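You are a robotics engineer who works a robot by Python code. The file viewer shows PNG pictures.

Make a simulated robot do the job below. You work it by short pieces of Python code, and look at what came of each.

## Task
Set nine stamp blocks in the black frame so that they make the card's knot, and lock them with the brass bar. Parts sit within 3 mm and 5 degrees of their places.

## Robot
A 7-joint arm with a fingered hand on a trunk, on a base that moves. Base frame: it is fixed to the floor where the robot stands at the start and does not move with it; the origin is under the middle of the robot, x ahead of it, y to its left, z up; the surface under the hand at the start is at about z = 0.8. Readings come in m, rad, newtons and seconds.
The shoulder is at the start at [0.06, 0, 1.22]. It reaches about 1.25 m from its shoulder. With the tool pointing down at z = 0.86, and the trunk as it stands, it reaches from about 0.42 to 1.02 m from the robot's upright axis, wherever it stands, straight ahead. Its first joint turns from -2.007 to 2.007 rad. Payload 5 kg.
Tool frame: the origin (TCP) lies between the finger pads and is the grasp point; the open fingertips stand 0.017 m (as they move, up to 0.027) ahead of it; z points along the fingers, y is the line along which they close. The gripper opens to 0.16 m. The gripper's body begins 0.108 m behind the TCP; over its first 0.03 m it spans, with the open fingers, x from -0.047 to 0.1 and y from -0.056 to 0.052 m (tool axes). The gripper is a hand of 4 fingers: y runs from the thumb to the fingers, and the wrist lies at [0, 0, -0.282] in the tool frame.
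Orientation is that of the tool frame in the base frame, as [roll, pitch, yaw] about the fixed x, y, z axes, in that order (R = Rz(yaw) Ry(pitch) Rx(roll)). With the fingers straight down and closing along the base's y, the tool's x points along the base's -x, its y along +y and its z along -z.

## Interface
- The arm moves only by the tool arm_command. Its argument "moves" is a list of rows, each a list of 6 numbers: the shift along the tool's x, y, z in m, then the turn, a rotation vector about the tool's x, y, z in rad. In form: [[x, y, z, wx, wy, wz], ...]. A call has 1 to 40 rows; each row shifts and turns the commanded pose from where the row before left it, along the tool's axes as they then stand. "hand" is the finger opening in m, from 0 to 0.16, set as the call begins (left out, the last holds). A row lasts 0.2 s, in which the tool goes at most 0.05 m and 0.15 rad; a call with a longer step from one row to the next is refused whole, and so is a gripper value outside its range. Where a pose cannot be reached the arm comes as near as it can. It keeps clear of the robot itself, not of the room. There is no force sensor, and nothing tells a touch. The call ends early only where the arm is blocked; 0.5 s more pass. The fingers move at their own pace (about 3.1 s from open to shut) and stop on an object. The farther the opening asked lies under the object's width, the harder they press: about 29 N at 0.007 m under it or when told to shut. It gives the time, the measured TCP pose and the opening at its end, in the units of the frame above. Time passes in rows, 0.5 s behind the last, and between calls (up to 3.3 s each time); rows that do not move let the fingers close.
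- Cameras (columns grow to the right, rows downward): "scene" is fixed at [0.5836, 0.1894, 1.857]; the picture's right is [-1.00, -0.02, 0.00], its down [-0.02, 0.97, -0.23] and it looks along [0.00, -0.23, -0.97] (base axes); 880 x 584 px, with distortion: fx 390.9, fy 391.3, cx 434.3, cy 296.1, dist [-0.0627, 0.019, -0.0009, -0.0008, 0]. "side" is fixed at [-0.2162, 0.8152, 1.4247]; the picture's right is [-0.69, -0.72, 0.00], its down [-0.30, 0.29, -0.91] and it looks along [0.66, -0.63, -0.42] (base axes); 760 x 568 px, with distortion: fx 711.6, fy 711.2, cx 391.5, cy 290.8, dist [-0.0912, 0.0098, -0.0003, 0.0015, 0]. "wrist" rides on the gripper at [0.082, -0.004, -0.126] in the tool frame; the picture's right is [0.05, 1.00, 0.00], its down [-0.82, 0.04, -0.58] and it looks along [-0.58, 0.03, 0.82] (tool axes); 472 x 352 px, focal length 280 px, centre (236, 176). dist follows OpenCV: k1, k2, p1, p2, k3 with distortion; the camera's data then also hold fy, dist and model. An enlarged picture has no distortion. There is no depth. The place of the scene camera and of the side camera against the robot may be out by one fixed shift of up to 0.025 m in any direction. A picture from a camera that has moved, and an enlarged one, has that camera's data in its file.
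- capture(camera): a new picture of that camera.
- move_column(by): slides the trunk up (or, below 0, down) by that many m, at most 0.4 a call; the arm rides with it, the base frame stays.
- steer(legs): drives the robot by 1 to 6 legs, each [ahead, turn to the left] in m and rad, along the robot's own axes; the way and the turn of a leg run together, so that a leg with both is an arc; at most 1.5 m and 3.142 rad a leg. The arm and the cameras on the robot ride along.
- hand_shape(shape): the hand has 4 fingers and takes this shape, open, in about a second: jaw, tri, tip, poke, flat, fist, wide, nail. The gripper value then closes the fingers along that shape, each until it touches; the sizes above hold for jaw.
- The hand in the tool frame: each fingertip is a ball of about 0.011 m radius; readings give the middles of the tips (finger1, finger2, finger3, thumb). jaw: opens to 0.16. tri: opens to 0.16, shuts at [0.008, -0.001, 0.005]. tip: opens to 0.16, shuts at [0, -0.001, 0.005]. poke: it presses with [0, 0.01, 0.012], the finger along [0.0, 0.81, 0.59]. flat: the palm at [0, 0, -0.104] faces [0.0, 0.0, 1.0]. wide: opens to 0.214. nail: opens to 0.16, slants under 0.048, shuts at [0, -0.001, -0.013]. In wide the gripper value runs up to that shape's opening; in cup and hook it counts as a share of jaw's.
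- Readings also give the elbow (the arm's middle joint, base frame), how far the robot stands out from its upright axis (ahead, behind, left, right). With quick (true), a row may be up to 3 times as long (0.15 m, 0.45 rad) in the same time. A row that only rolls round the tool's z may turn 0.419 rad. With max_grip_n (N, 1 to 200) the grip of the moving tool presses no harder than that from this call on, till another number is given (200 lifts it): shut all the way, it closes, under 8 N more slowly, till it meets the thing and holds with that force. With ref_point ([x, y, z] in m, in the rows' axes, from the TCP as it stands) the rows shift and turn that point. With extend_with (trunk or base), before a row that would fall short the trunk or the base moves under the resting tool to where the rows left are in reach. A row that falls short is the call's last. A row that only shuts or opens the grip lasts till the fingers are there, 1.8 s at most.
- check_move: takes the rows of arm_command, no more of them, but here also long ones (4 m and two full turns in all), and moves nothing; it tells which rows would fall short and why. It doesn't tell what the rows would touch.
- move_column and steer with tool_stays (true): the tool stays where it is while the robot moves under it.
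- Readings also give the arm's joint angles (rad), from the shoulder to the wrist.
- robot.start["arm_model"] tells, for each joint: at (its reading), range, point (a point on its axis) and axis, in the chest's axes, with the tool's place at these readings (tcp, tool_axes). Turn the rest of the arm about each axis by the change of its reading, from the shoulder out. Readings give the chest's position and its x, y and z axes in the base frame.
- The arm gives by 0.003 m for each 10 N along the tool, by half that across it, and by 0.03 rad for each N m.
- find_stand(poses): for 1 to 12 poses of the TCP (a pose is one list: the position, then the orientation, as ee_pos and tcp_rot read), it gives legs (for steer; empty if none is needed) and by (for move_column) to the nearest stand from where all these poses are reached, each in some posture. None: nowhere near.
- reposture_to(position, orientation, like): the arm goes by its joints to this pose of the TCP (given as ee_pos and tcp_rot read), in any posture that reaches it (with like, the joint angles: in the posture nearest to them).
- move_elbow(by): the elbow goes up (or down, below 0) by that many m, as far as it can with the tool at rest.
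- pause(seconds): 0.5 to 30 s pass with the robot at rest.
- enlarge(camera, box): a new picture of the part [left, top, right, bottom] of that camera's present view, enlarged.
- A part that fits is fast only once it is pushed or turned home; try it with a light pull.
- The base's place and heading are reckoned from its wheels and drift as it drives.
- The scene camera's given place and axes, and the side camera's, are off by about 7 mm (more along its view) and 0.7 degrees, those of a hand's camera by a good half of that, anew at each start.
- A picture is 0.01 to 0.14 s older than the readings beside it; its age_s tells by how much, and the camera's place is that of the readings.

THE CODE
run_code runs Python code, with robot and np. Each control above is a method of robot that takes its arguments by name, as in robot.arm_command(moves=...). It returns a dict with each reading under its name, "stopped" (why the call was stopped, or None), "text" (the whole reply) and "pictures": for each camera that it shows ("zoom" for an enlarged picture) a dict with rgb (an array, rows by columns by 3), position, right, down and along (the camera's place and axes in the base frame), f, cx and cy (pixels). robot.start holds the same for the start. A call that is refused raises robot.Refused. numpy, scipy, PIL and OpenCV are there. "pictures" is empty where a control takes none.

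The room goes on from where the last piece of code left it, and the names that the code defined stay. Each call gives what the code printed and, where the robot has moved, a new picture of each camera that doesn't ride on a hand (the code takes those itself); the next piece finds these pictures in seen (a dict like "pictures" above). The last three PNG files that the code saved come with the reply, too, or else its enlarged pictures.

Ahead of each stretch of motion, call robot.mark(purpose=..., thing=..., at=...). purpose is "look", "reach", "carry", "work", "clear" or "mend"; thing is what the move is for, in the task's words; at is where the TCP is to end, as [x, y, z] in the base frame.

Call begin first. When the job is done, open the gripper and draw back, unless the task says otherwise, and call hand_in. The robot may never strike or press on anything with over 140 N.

Request:
begin()

```text
The code runs in /workdir/runs/start0.
clock: 0.0
ee_pos: [0.6342, -0.0759, 1.1146]
tcp_rot: [3.139, -0.001, -3.141]
grip_width: 0.1597
shape: jaw
fingertips: [[0.0301, 0.0893, 0.0067], [-0.0004, 0.0901, 0.0072], [-0.0301, 0.0901, 0.0069], [-0.0002, -0.0924, 0.0039]]
joint angles: [0.438, 0.365, 0.367, 1.965, -0.171, 0.841, -1.55]
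elbow: [0.2616, -0.0771, 1.6709]
trunk travel left (down, up): [-0.575, 0.415]
robot x, y, heading: [-0.0012, -0.002, 0.006]
stands out: [0.688, 0.31, 0.35, 0.35]
chest position: [0.0001, 0.0001, 1.219]
chest axes: [[1.0, 0.0, -0.0001], [0.0, 1.0, 0.0], [0.0001, 0.0, 1.0]]
at 0 s; pictures: scene, side
```

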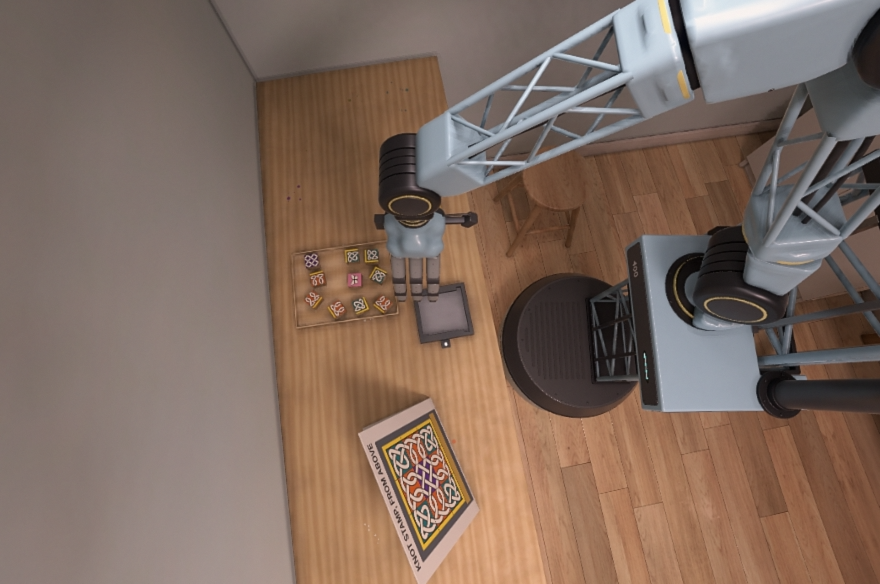

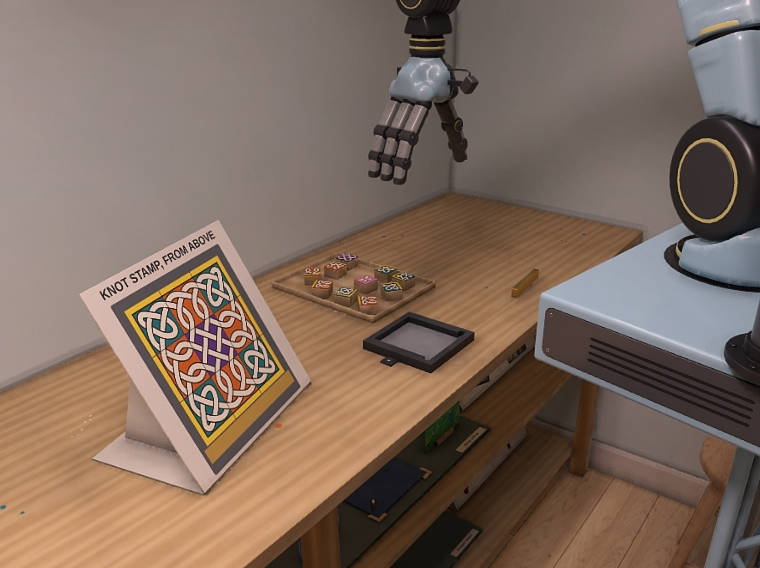

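```python
from PIL import Image
import cv2
print(robot.start.keys())
print(robot.start['arm_model'])
print({k:(v if k!='rgb' else v.shape) for k,v in robot.start['pictures']['scene'].items()})
def sv(p,name,s=1):
    im=Image.fromarray(p['rgb'] if isinstance(p,dict) else p)
    if s!=1: im=im.resize((int(im.width*s),int(im.height*s)),Image.LANCZOS)
    im.save(name)
a=robot.enlarge(camera='scene',box=[280,230,410,340]); 
print({k:(v if k!='rgb' else v.shape) for k,v in a['pictures']['zoom'].items()})
Z1=a['pictures']['zoom']
Z2=robot.enlarge(camera='side',box=[70,210,320,500])['pictures']['zoom']
Z3=robot.enlarge(camera='scene',box=[350,390,490,584])['pictures']['zoom']
sv(Z1,'a.png');sv(Z2,'b.png');sv(Z3,'c.png')
```

```text
dict_keys(['stopped', 'text', 'clock', 'ee_pos', 'tcp_rot', 'grip_width', 'shape', 'fingertips', 'joint angles', 'elbow', 'trunk travel left (down, up)', 'robot x, y, heading', 'stands out', 'chest position', 'chest axes', 'pictures', 'arm_model'])
{'at': [0.43895, 0.36408, 0.36704, 1.96576, -0.17069, 0.84107, -1.55038], 'range': [[-1.95477, 1.95477], [-0.31416, 2.70526], [-2.56563, 2.56563], [0.03491, 2.56563], [-2.86234, 2.86234], [-2.00713, 2.00713], [-3.00197, 3.00197]], 'point': [[0.0599, 0.0, -0.0999], [0.0599, 0.0, 0.0001], [0.1082, -0.0227, 0.14], [0.2615, -0.0776, 0.4522], [0.3999, -0.082, 0.3857], [0.6335, -0.077, 0.1769], [0.6336, -0.0769, 0.1069]], 'axis': [[0.0001, 0.0, -1.0], [0.425, 0.9052, 0.0001], [0.3223, -0.1513, 0.9345], [0.0931, 0.9874, 0.1278], [0.7455, 0.016, -0.6663], [-0.0204, 0.9998, 0.0011], [0.0004, 0.0011, -1.0]], 'slides': [False, False, False, False, False, False, False], 'tcp': [0.6336, -0.0767, -0.1048], 'tool_axes': [[-1.0, -0.0001, -0.0004], [-0.0001, 1.0, 0.0011], [0.0004, 0.0011, -1.0]]}
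{'position': array([0.5836, 0.1894, 1.857 ]), 'right': array([-0.9999, -0.017 ,  0.    ]), 'down': array([-0.0166,  0.9734, -0.2286]), 'along': array([ 0.0039, -0.2285, -0.9735]), 'f': 390.9, 'cx': 434.3, 'cy': 296.1, 'fy': 391.3, 'dist': array([-0.0627,  0.019 , -0.0009, -0.0008,  0.    ]), 'model': 'radial', 'age_s': 0.034, 'rgb': (584, 880, 3)}
{'position': array([0.5836, 0.1894, 1.857 ]), 'right': array([-0.9999, -0.017 ,  0.    ]), 'down': array([-0.0166,  0.9734, -0.2286]), 'along': array([ 0.0039, -0.2285, -0.9735]), 'f': 2043.1, 'cx': 910.8, 'cy': 348.4, 'age_s': 0.034, 'rgb': (580, 880, 3)}
at 0 s; pictures: a.png, b.png, c.png
```

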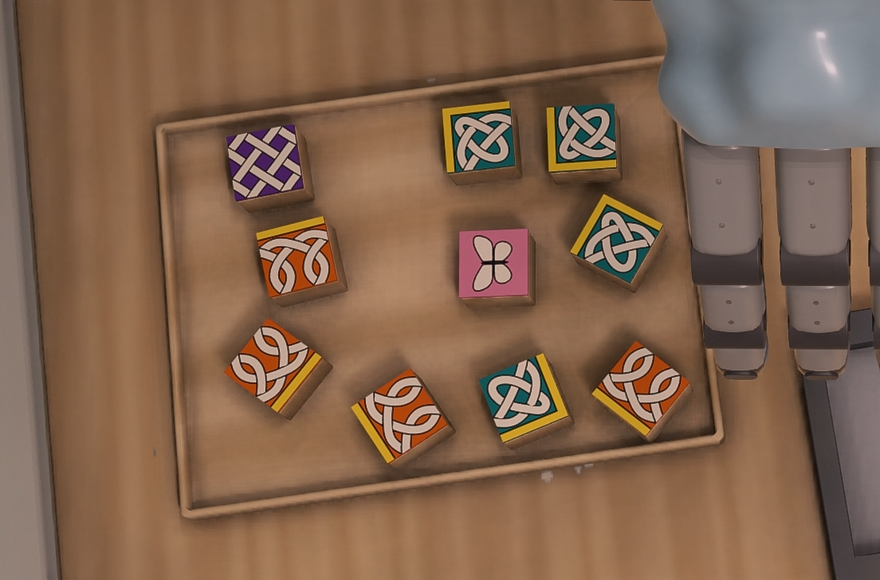

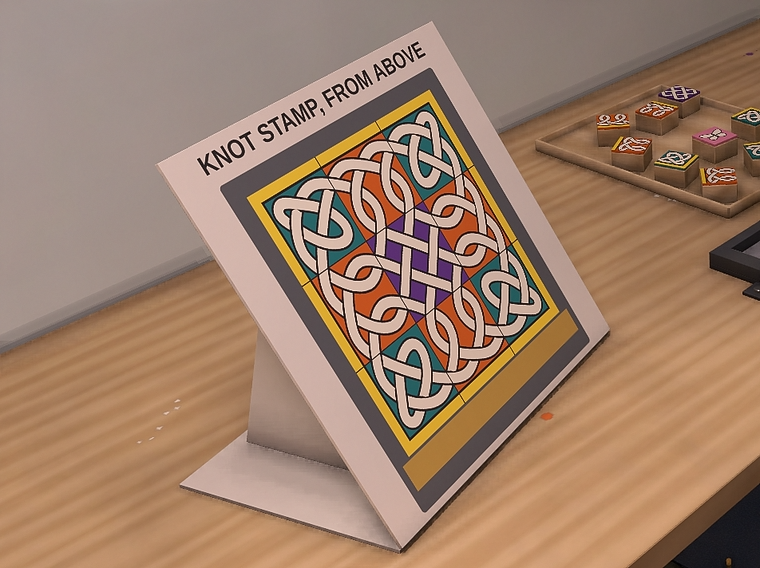

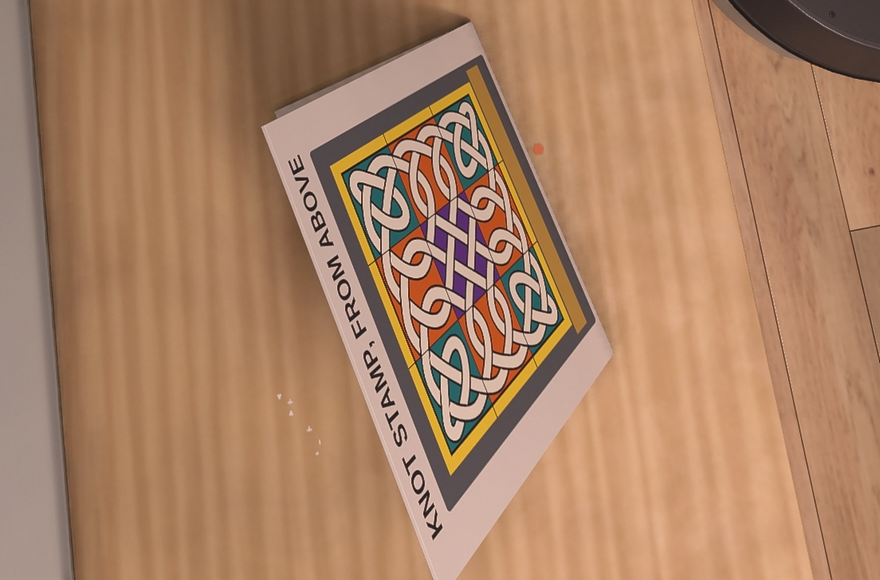

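```python
Z4=robot.enlarge(camera='scene',box=[390,270,500,360])['pictures']['zoom']
Z5=robot.enlarge(camera='side',box=[350,290,490,395])['pictures']['zoom']
r=robot.capture(camera='wrist'); print(r['pictures'].keys())
W0=r['pictures']['wrist']
print({k:v for k,v in W0.items() if k!='rgb'})
sv(Z4,'a.png');sv(Z5,'b.png');sv(W0,'c.png',2)
```

```text
dict_keys(['wrist'])
{'position': array([ 0.553 , -0.0804,  1.2404]), 'right': array([-5.170e-02,  9.987e-01,  5.000e-04]), 'down': array([0.815 , 0.042 , 0.5778]), 'along': array([ 0.5771,  0.0303, -0.8161]), 'f': 279.9, 'cx': 236.0, 'cy': 176.0, 'age_s': 0.05}
at 0 s; pictures: a.png, b.png, c.png
```

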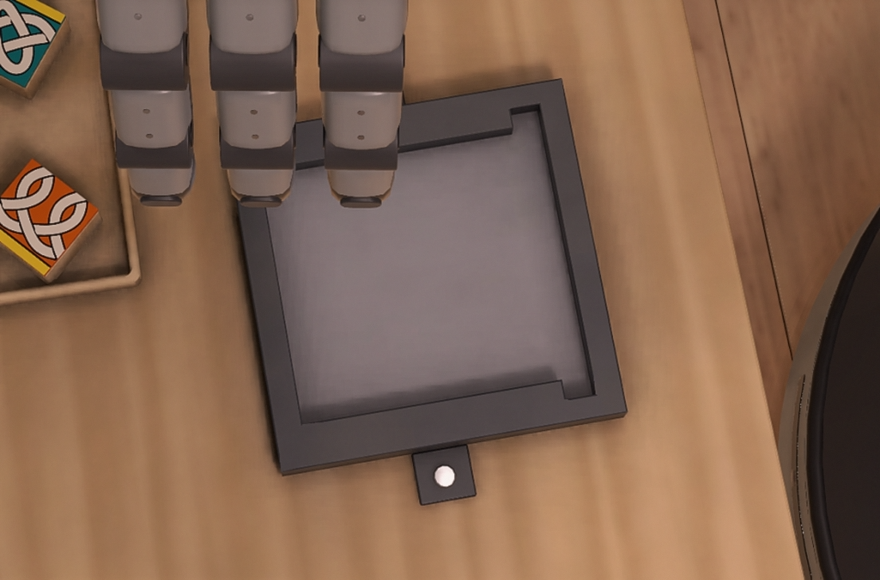

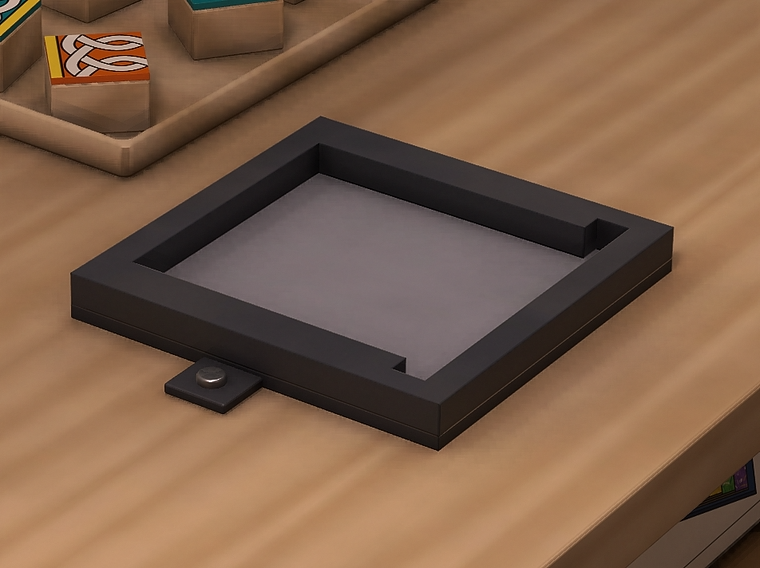

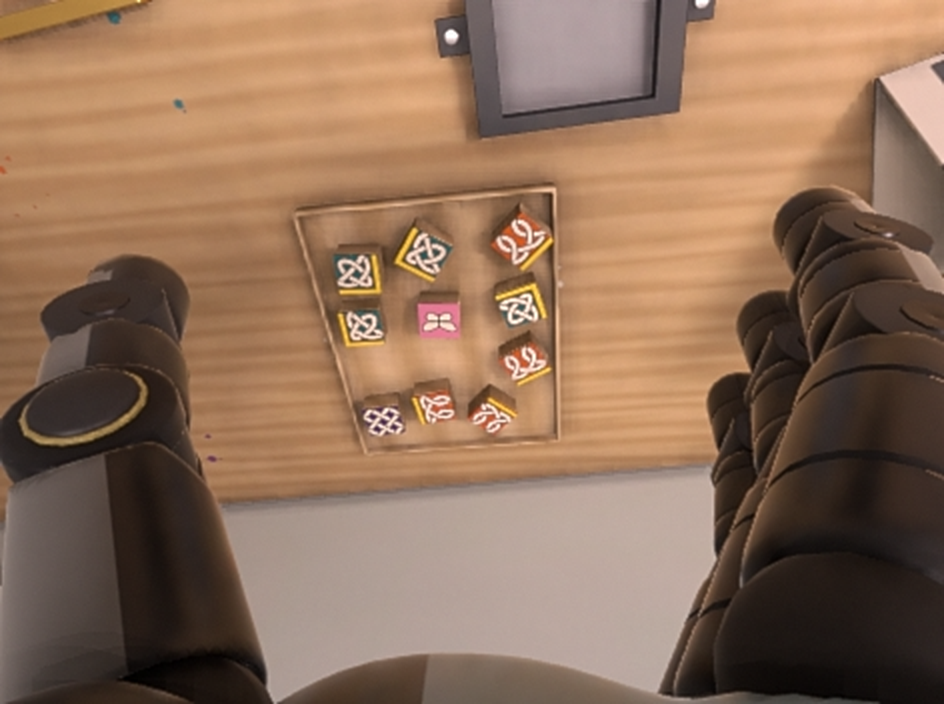

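```python
Z6=robot.enlarge(camera='side',box=[470,240,580,322])['pictures']['zoom']
Z7=robot.enlarge(camera='side',box=[290,225,440,335])['pictures']['zoom']
Z8=robot.enlarge(camera='wrist',box=[150,90,300,230])['pictures']['zoom']
sv(Z6,'a.png');sv(Z7,'b.png');sv(Z8,'c.png')
for z in (Z6,Z7,Z8): print({k:(v if k!='rgb' else v.shape) for k,v in z.items()})
```

```text
{'position': array([-0.2162,  0.8152,  1.4247]), 'right': array([-0.6915, -0.7224,  0.    ]), 'down': array([-0.3004,  0.2875, -0.9095]), 'along': array([ 0.657 , -0.6289, -0.4158]), 'f': 4872.6, 'cx': -537.8, 'cy': 351.4, 'age_s': 0.021, 'rgb': (568, 760, 3)}
{'position': array([-0.2162,  0.8152,  1.4247]), 'right': array([-0.6915, -0.7224,  0.    ]), 'down': array([-0.3004,  0.2875, -0.9095]), 'along': array([ 0.657 , -0.6289, -0.4158]), 'f': 3596.3, 'cx': 514.4, 'cy': 339.0, 'age_s': 0.021, 'rgb': (568, 760, 3)}
{'position': array([ 0.553 , -0.0804,  1.2404]), 'right': array([-5.170e-02,  9.987e-01,  5.000e-04]), 'down': array([0.815 , 0.042 , 0.5778]), 'along': array([ 0.5771,  0.0303, -0.8161]), 'f': 703.7, 'cx': 263.7, 'cy': 216.2, 'age_s': 0.05, 'rgb': (352, 472, 3)}
at 0 s; pictures: a.png, b.png, c.png
```

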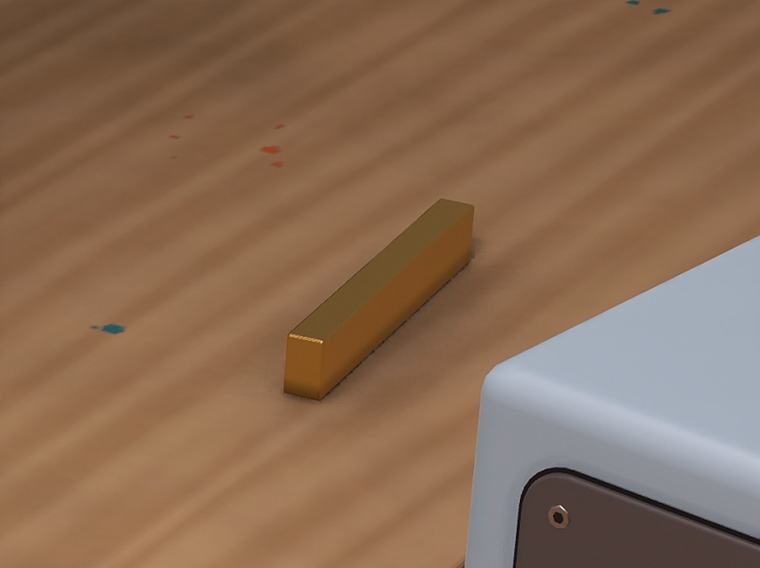

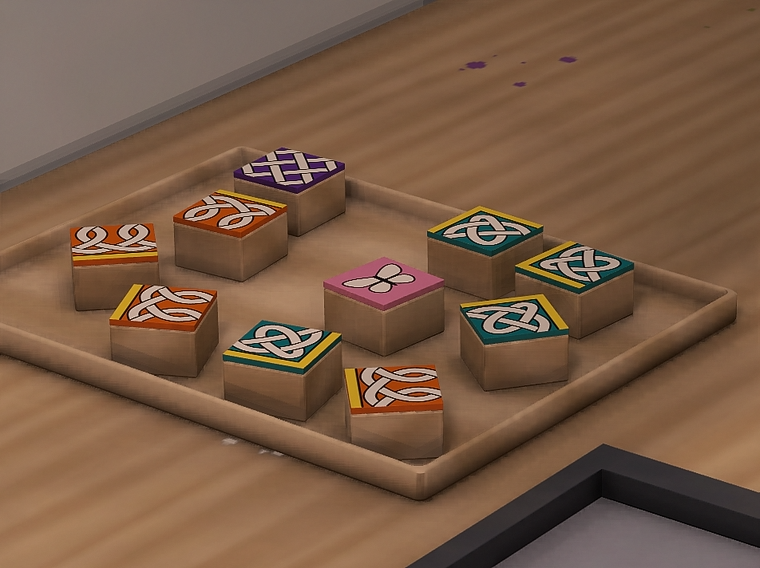

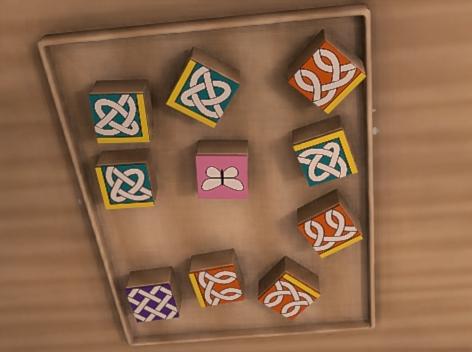

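```python
def ray(p,u,v):
    if 'dist' in p and p.get('dist') is not None:
        K=np.array([[p['f'],0,p['cx']],[0,p.get('fy',p['f']),p['cy']],[0,0,1]])
        x,y=cv2.undistortPoints(np.array([[[u,v]]],float),K,np.array(p['dist']))[0,0]
    else:
        x=(u-p['cx'])/p['f']; y=(v-p['cy'])/p['f']
    d=np.array(p['right'])*x+np.array(p['down'])*y+np.array(p['along'])
    return np.array(p['position']),d/np.linalg.norm(d)
def hit(p,u,v,z):
    o,d=ray(p,u,v); return o+d*(z-o[2])/d[2]
def proj(p,X):
    X=np.atleast_2d(X)-np.array(p['position'])
    x=X@np.array(p['right']);y=X@np.array(p['down']);z=X@np.array(p['along'])
    x=x/z;y=y/z
    if p.get('dist') is not None:
        k1,k2,p1,p2,k3=p['dist'];r2=x*x+y*y;k=1+k1*r2+k2*r2**2+k3*r2**3
        x,y=x*k+2*p1*x*y+p2*(r2+2*x*x),y*k+p1*(r2+2*y*y)+2*p2*x*y
    return np.stack([p['f']*x+p['cx'],p.get('fy',p['f'])*y+p['cy']],-1)
def tri(obs):
    A=np.zeros((3,3));b=np.zeros(3);rs=[]
    for p,u,v in obs:
        o,d=ray(p,u,v);M=np.eye(3)-np.outer(d,d);A+=M;b+=M@o;rs.append((M,o))
    X=np.linalg.solve(A,b)
    return X,[np.linalg.norm(M@(X-o)) for M,o in rs]
def rect(p,q,n=600,m=0):
    H=cv2.getPerspectiveTransform(np.float32(q),np.float32([[m,m],[n+m,m],[n+m,n+m],[m,n+m]]))
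    return cv2.warpPerspective(p['rgb'],H,(n+2*m,n+2*m),flags=cv2.INTER_CUBIC)
ZC=robot.enlarge(camera='side',box=[110,245,305,465])['pictures']['zoom']
# corners of the yellow border from the earlier picture, mapped into this one
def remap(pa,pb,u,v):
    o,d=ray(pa,u,v); return proj(pb,o+d)[0]
q=[remap(Z2,ZC,*c) for c in [(247,197),(428,89),(558,314),(410,457)]]
sv(rect(ZC,q,840,80),'a.png')
ZT=robot.enlarge(camera='scene',box=[296,240,396,325])['pictures']['zoom']
sv(ZT,'b.png',1.5)
print({k:(v if k!='rgb' else v.shape) for k,v in ZT.items()})
```

```text
{'position': array([0.5836, 0.1894, 1.857 ]), 'right': array([-0.9999, -0.017 ,  0.    ]), 'down': array([-0.0166,  0.9734, -0.2286]), 'along': array([ 0.0039, -0.2285, -0.9735]), 'f': 2652.6, 'cx': 1042.8, 'cy': 382.7, 'age_s': 0.034, 'rgb': (580, 880, 3)}
at 0 s; pictures: a.png, b.png
```

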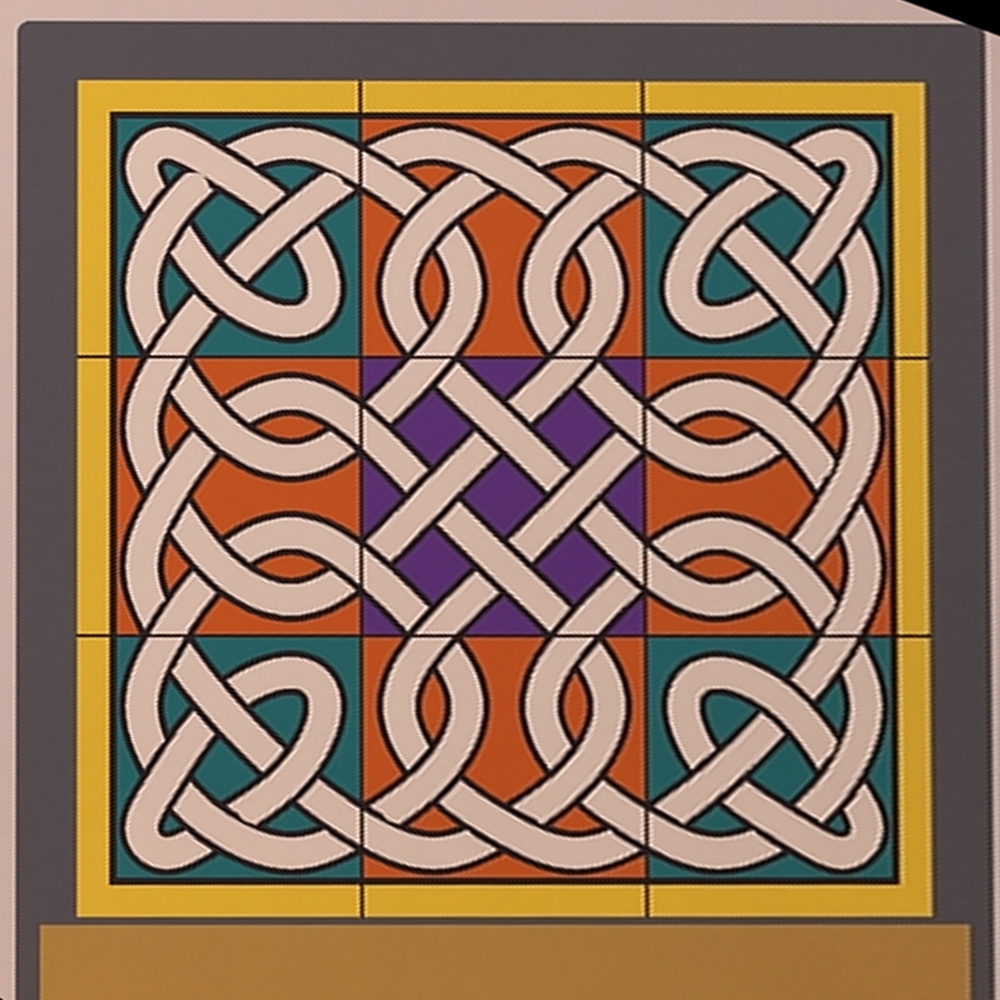

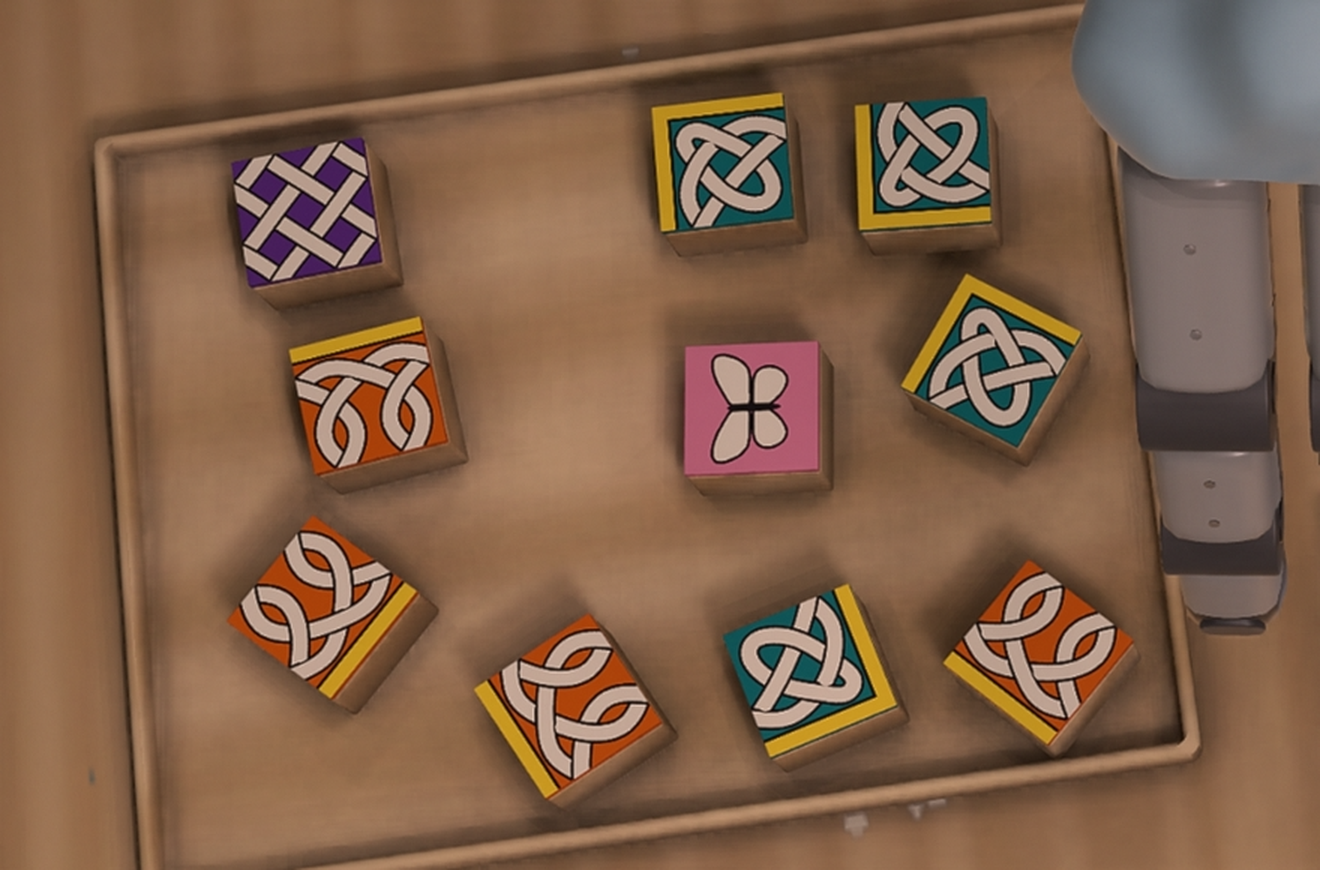

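```python
# corner order: clockwise seen from above, starting at the canonical top-left (yellow on top / top+left)
CS={'P':[(232,162),(364,138),(382,261),(248,289)],
'O1':[(290,350),(421,318),(448,443),(315,477)],
'O2':[(417,589),(332,698),(229,621),(313,516)],
'O3':[(550,799),(475,689),(588,615),(665,723)],
'O4':[(1049,746),(944,662),(1030,560),(1134,640)],
'T1':[(652,107),(782,93),(794,218),(662,233)],
'T2':[(860,230),(855,105),(987,97),(992,223)],
'T3':[(968,275),(1082,334),(1018,447),(902,387)],
'T4':[(897,704),(771,757),(724,634),(848,585)],
'K':[(685,347),(818,342),(821,470),(685,475)]}
CS={k:(np.array(v,float)+0.5)/1.5-0.5 for k,v in CS.items()}
t={k:rect(ZT,v,280) for k,v in CS.items()}
R=lambda a,n:np.rot90(a,-n)
mos=np.vstack([np.hstack([t['T1'],t['O1'],R(t['T2'],1)]),np.hstack([R(t['O4'],3),t['P'],R(t['O2'],1)]),np.hstack([R(t['T4'],3),R(t['O3'],2),R(t['T3'],2)])])
sv(mos,'a.png')
ZS=robot.enlarge(camera='side',box=[300,235,425,328])['pictures']['zoom']
sv(ZS,'b.png',1.8)
ZW=robot.enlarge(camera='wrist',box=[158,98,288,222])['pictures']['zoom']
sv(ZW,'c.png',3)
```

```text
at 0 s; pictures: a.png, b.png, c.png
```

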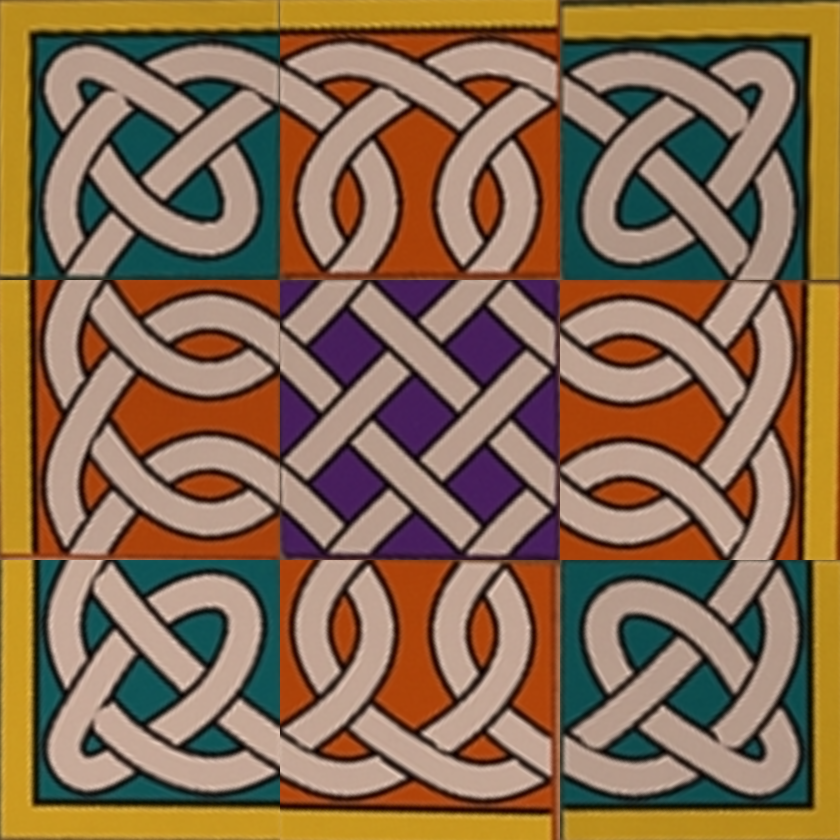

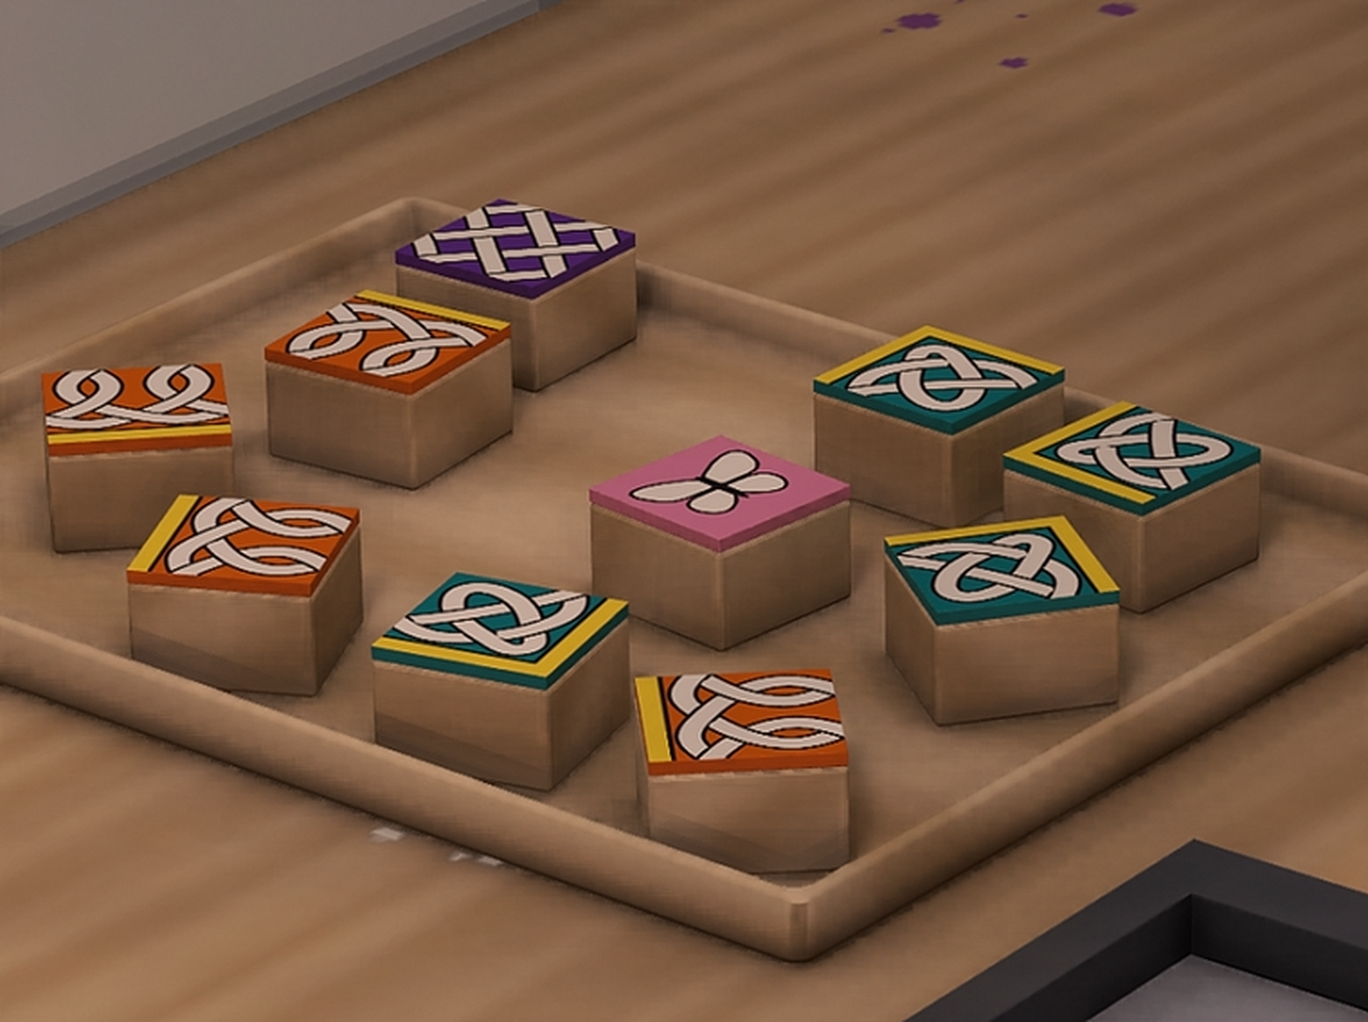

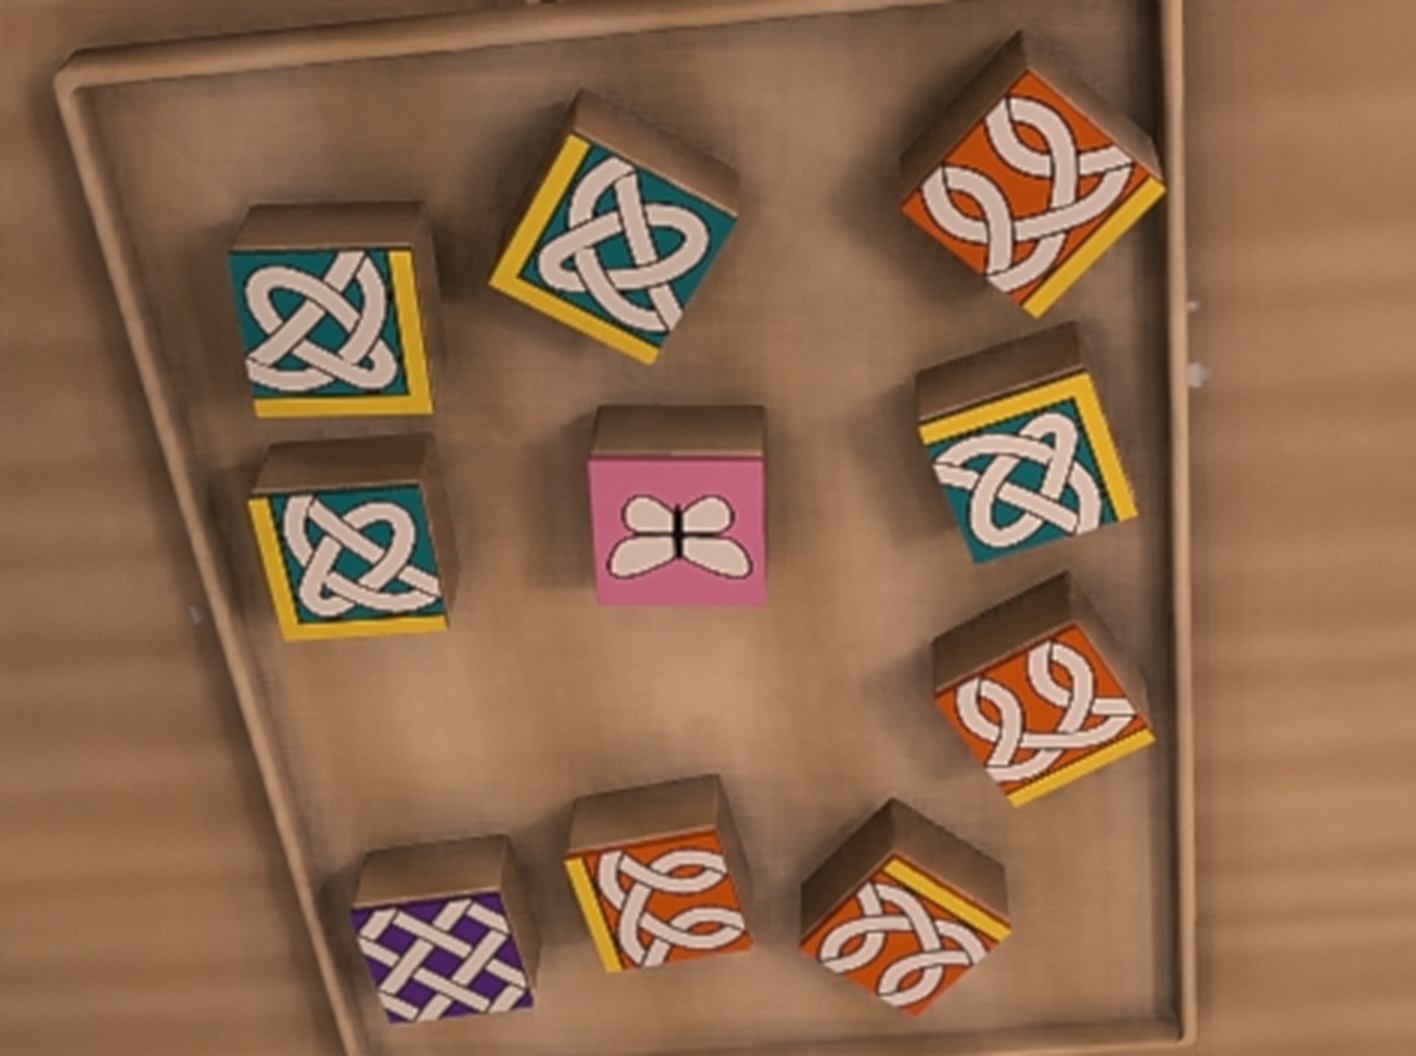

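```python
FS=robot.enlarge(camera='scene',box=[405,278,485,352])['pictures']['zoom']
FD=robot.enlarge(camera='side',box=[358,298,480,385])['pictures']['zoom']
FW=robot.enlarge(camera='wrist',box=[210,0,365,90])['pictures']['zoom']
def gam(p,g=0.6): return (255*(p['rgb']/255.)**g).astype(np.uint8)
sv(gam(FS),'a.png',1.6);sv(gam(FD),'b.png',1.8);sv(gam(FW),'c.png',3)
```

```text
at 0 s; pictures: a.png, b.png, c.png
```

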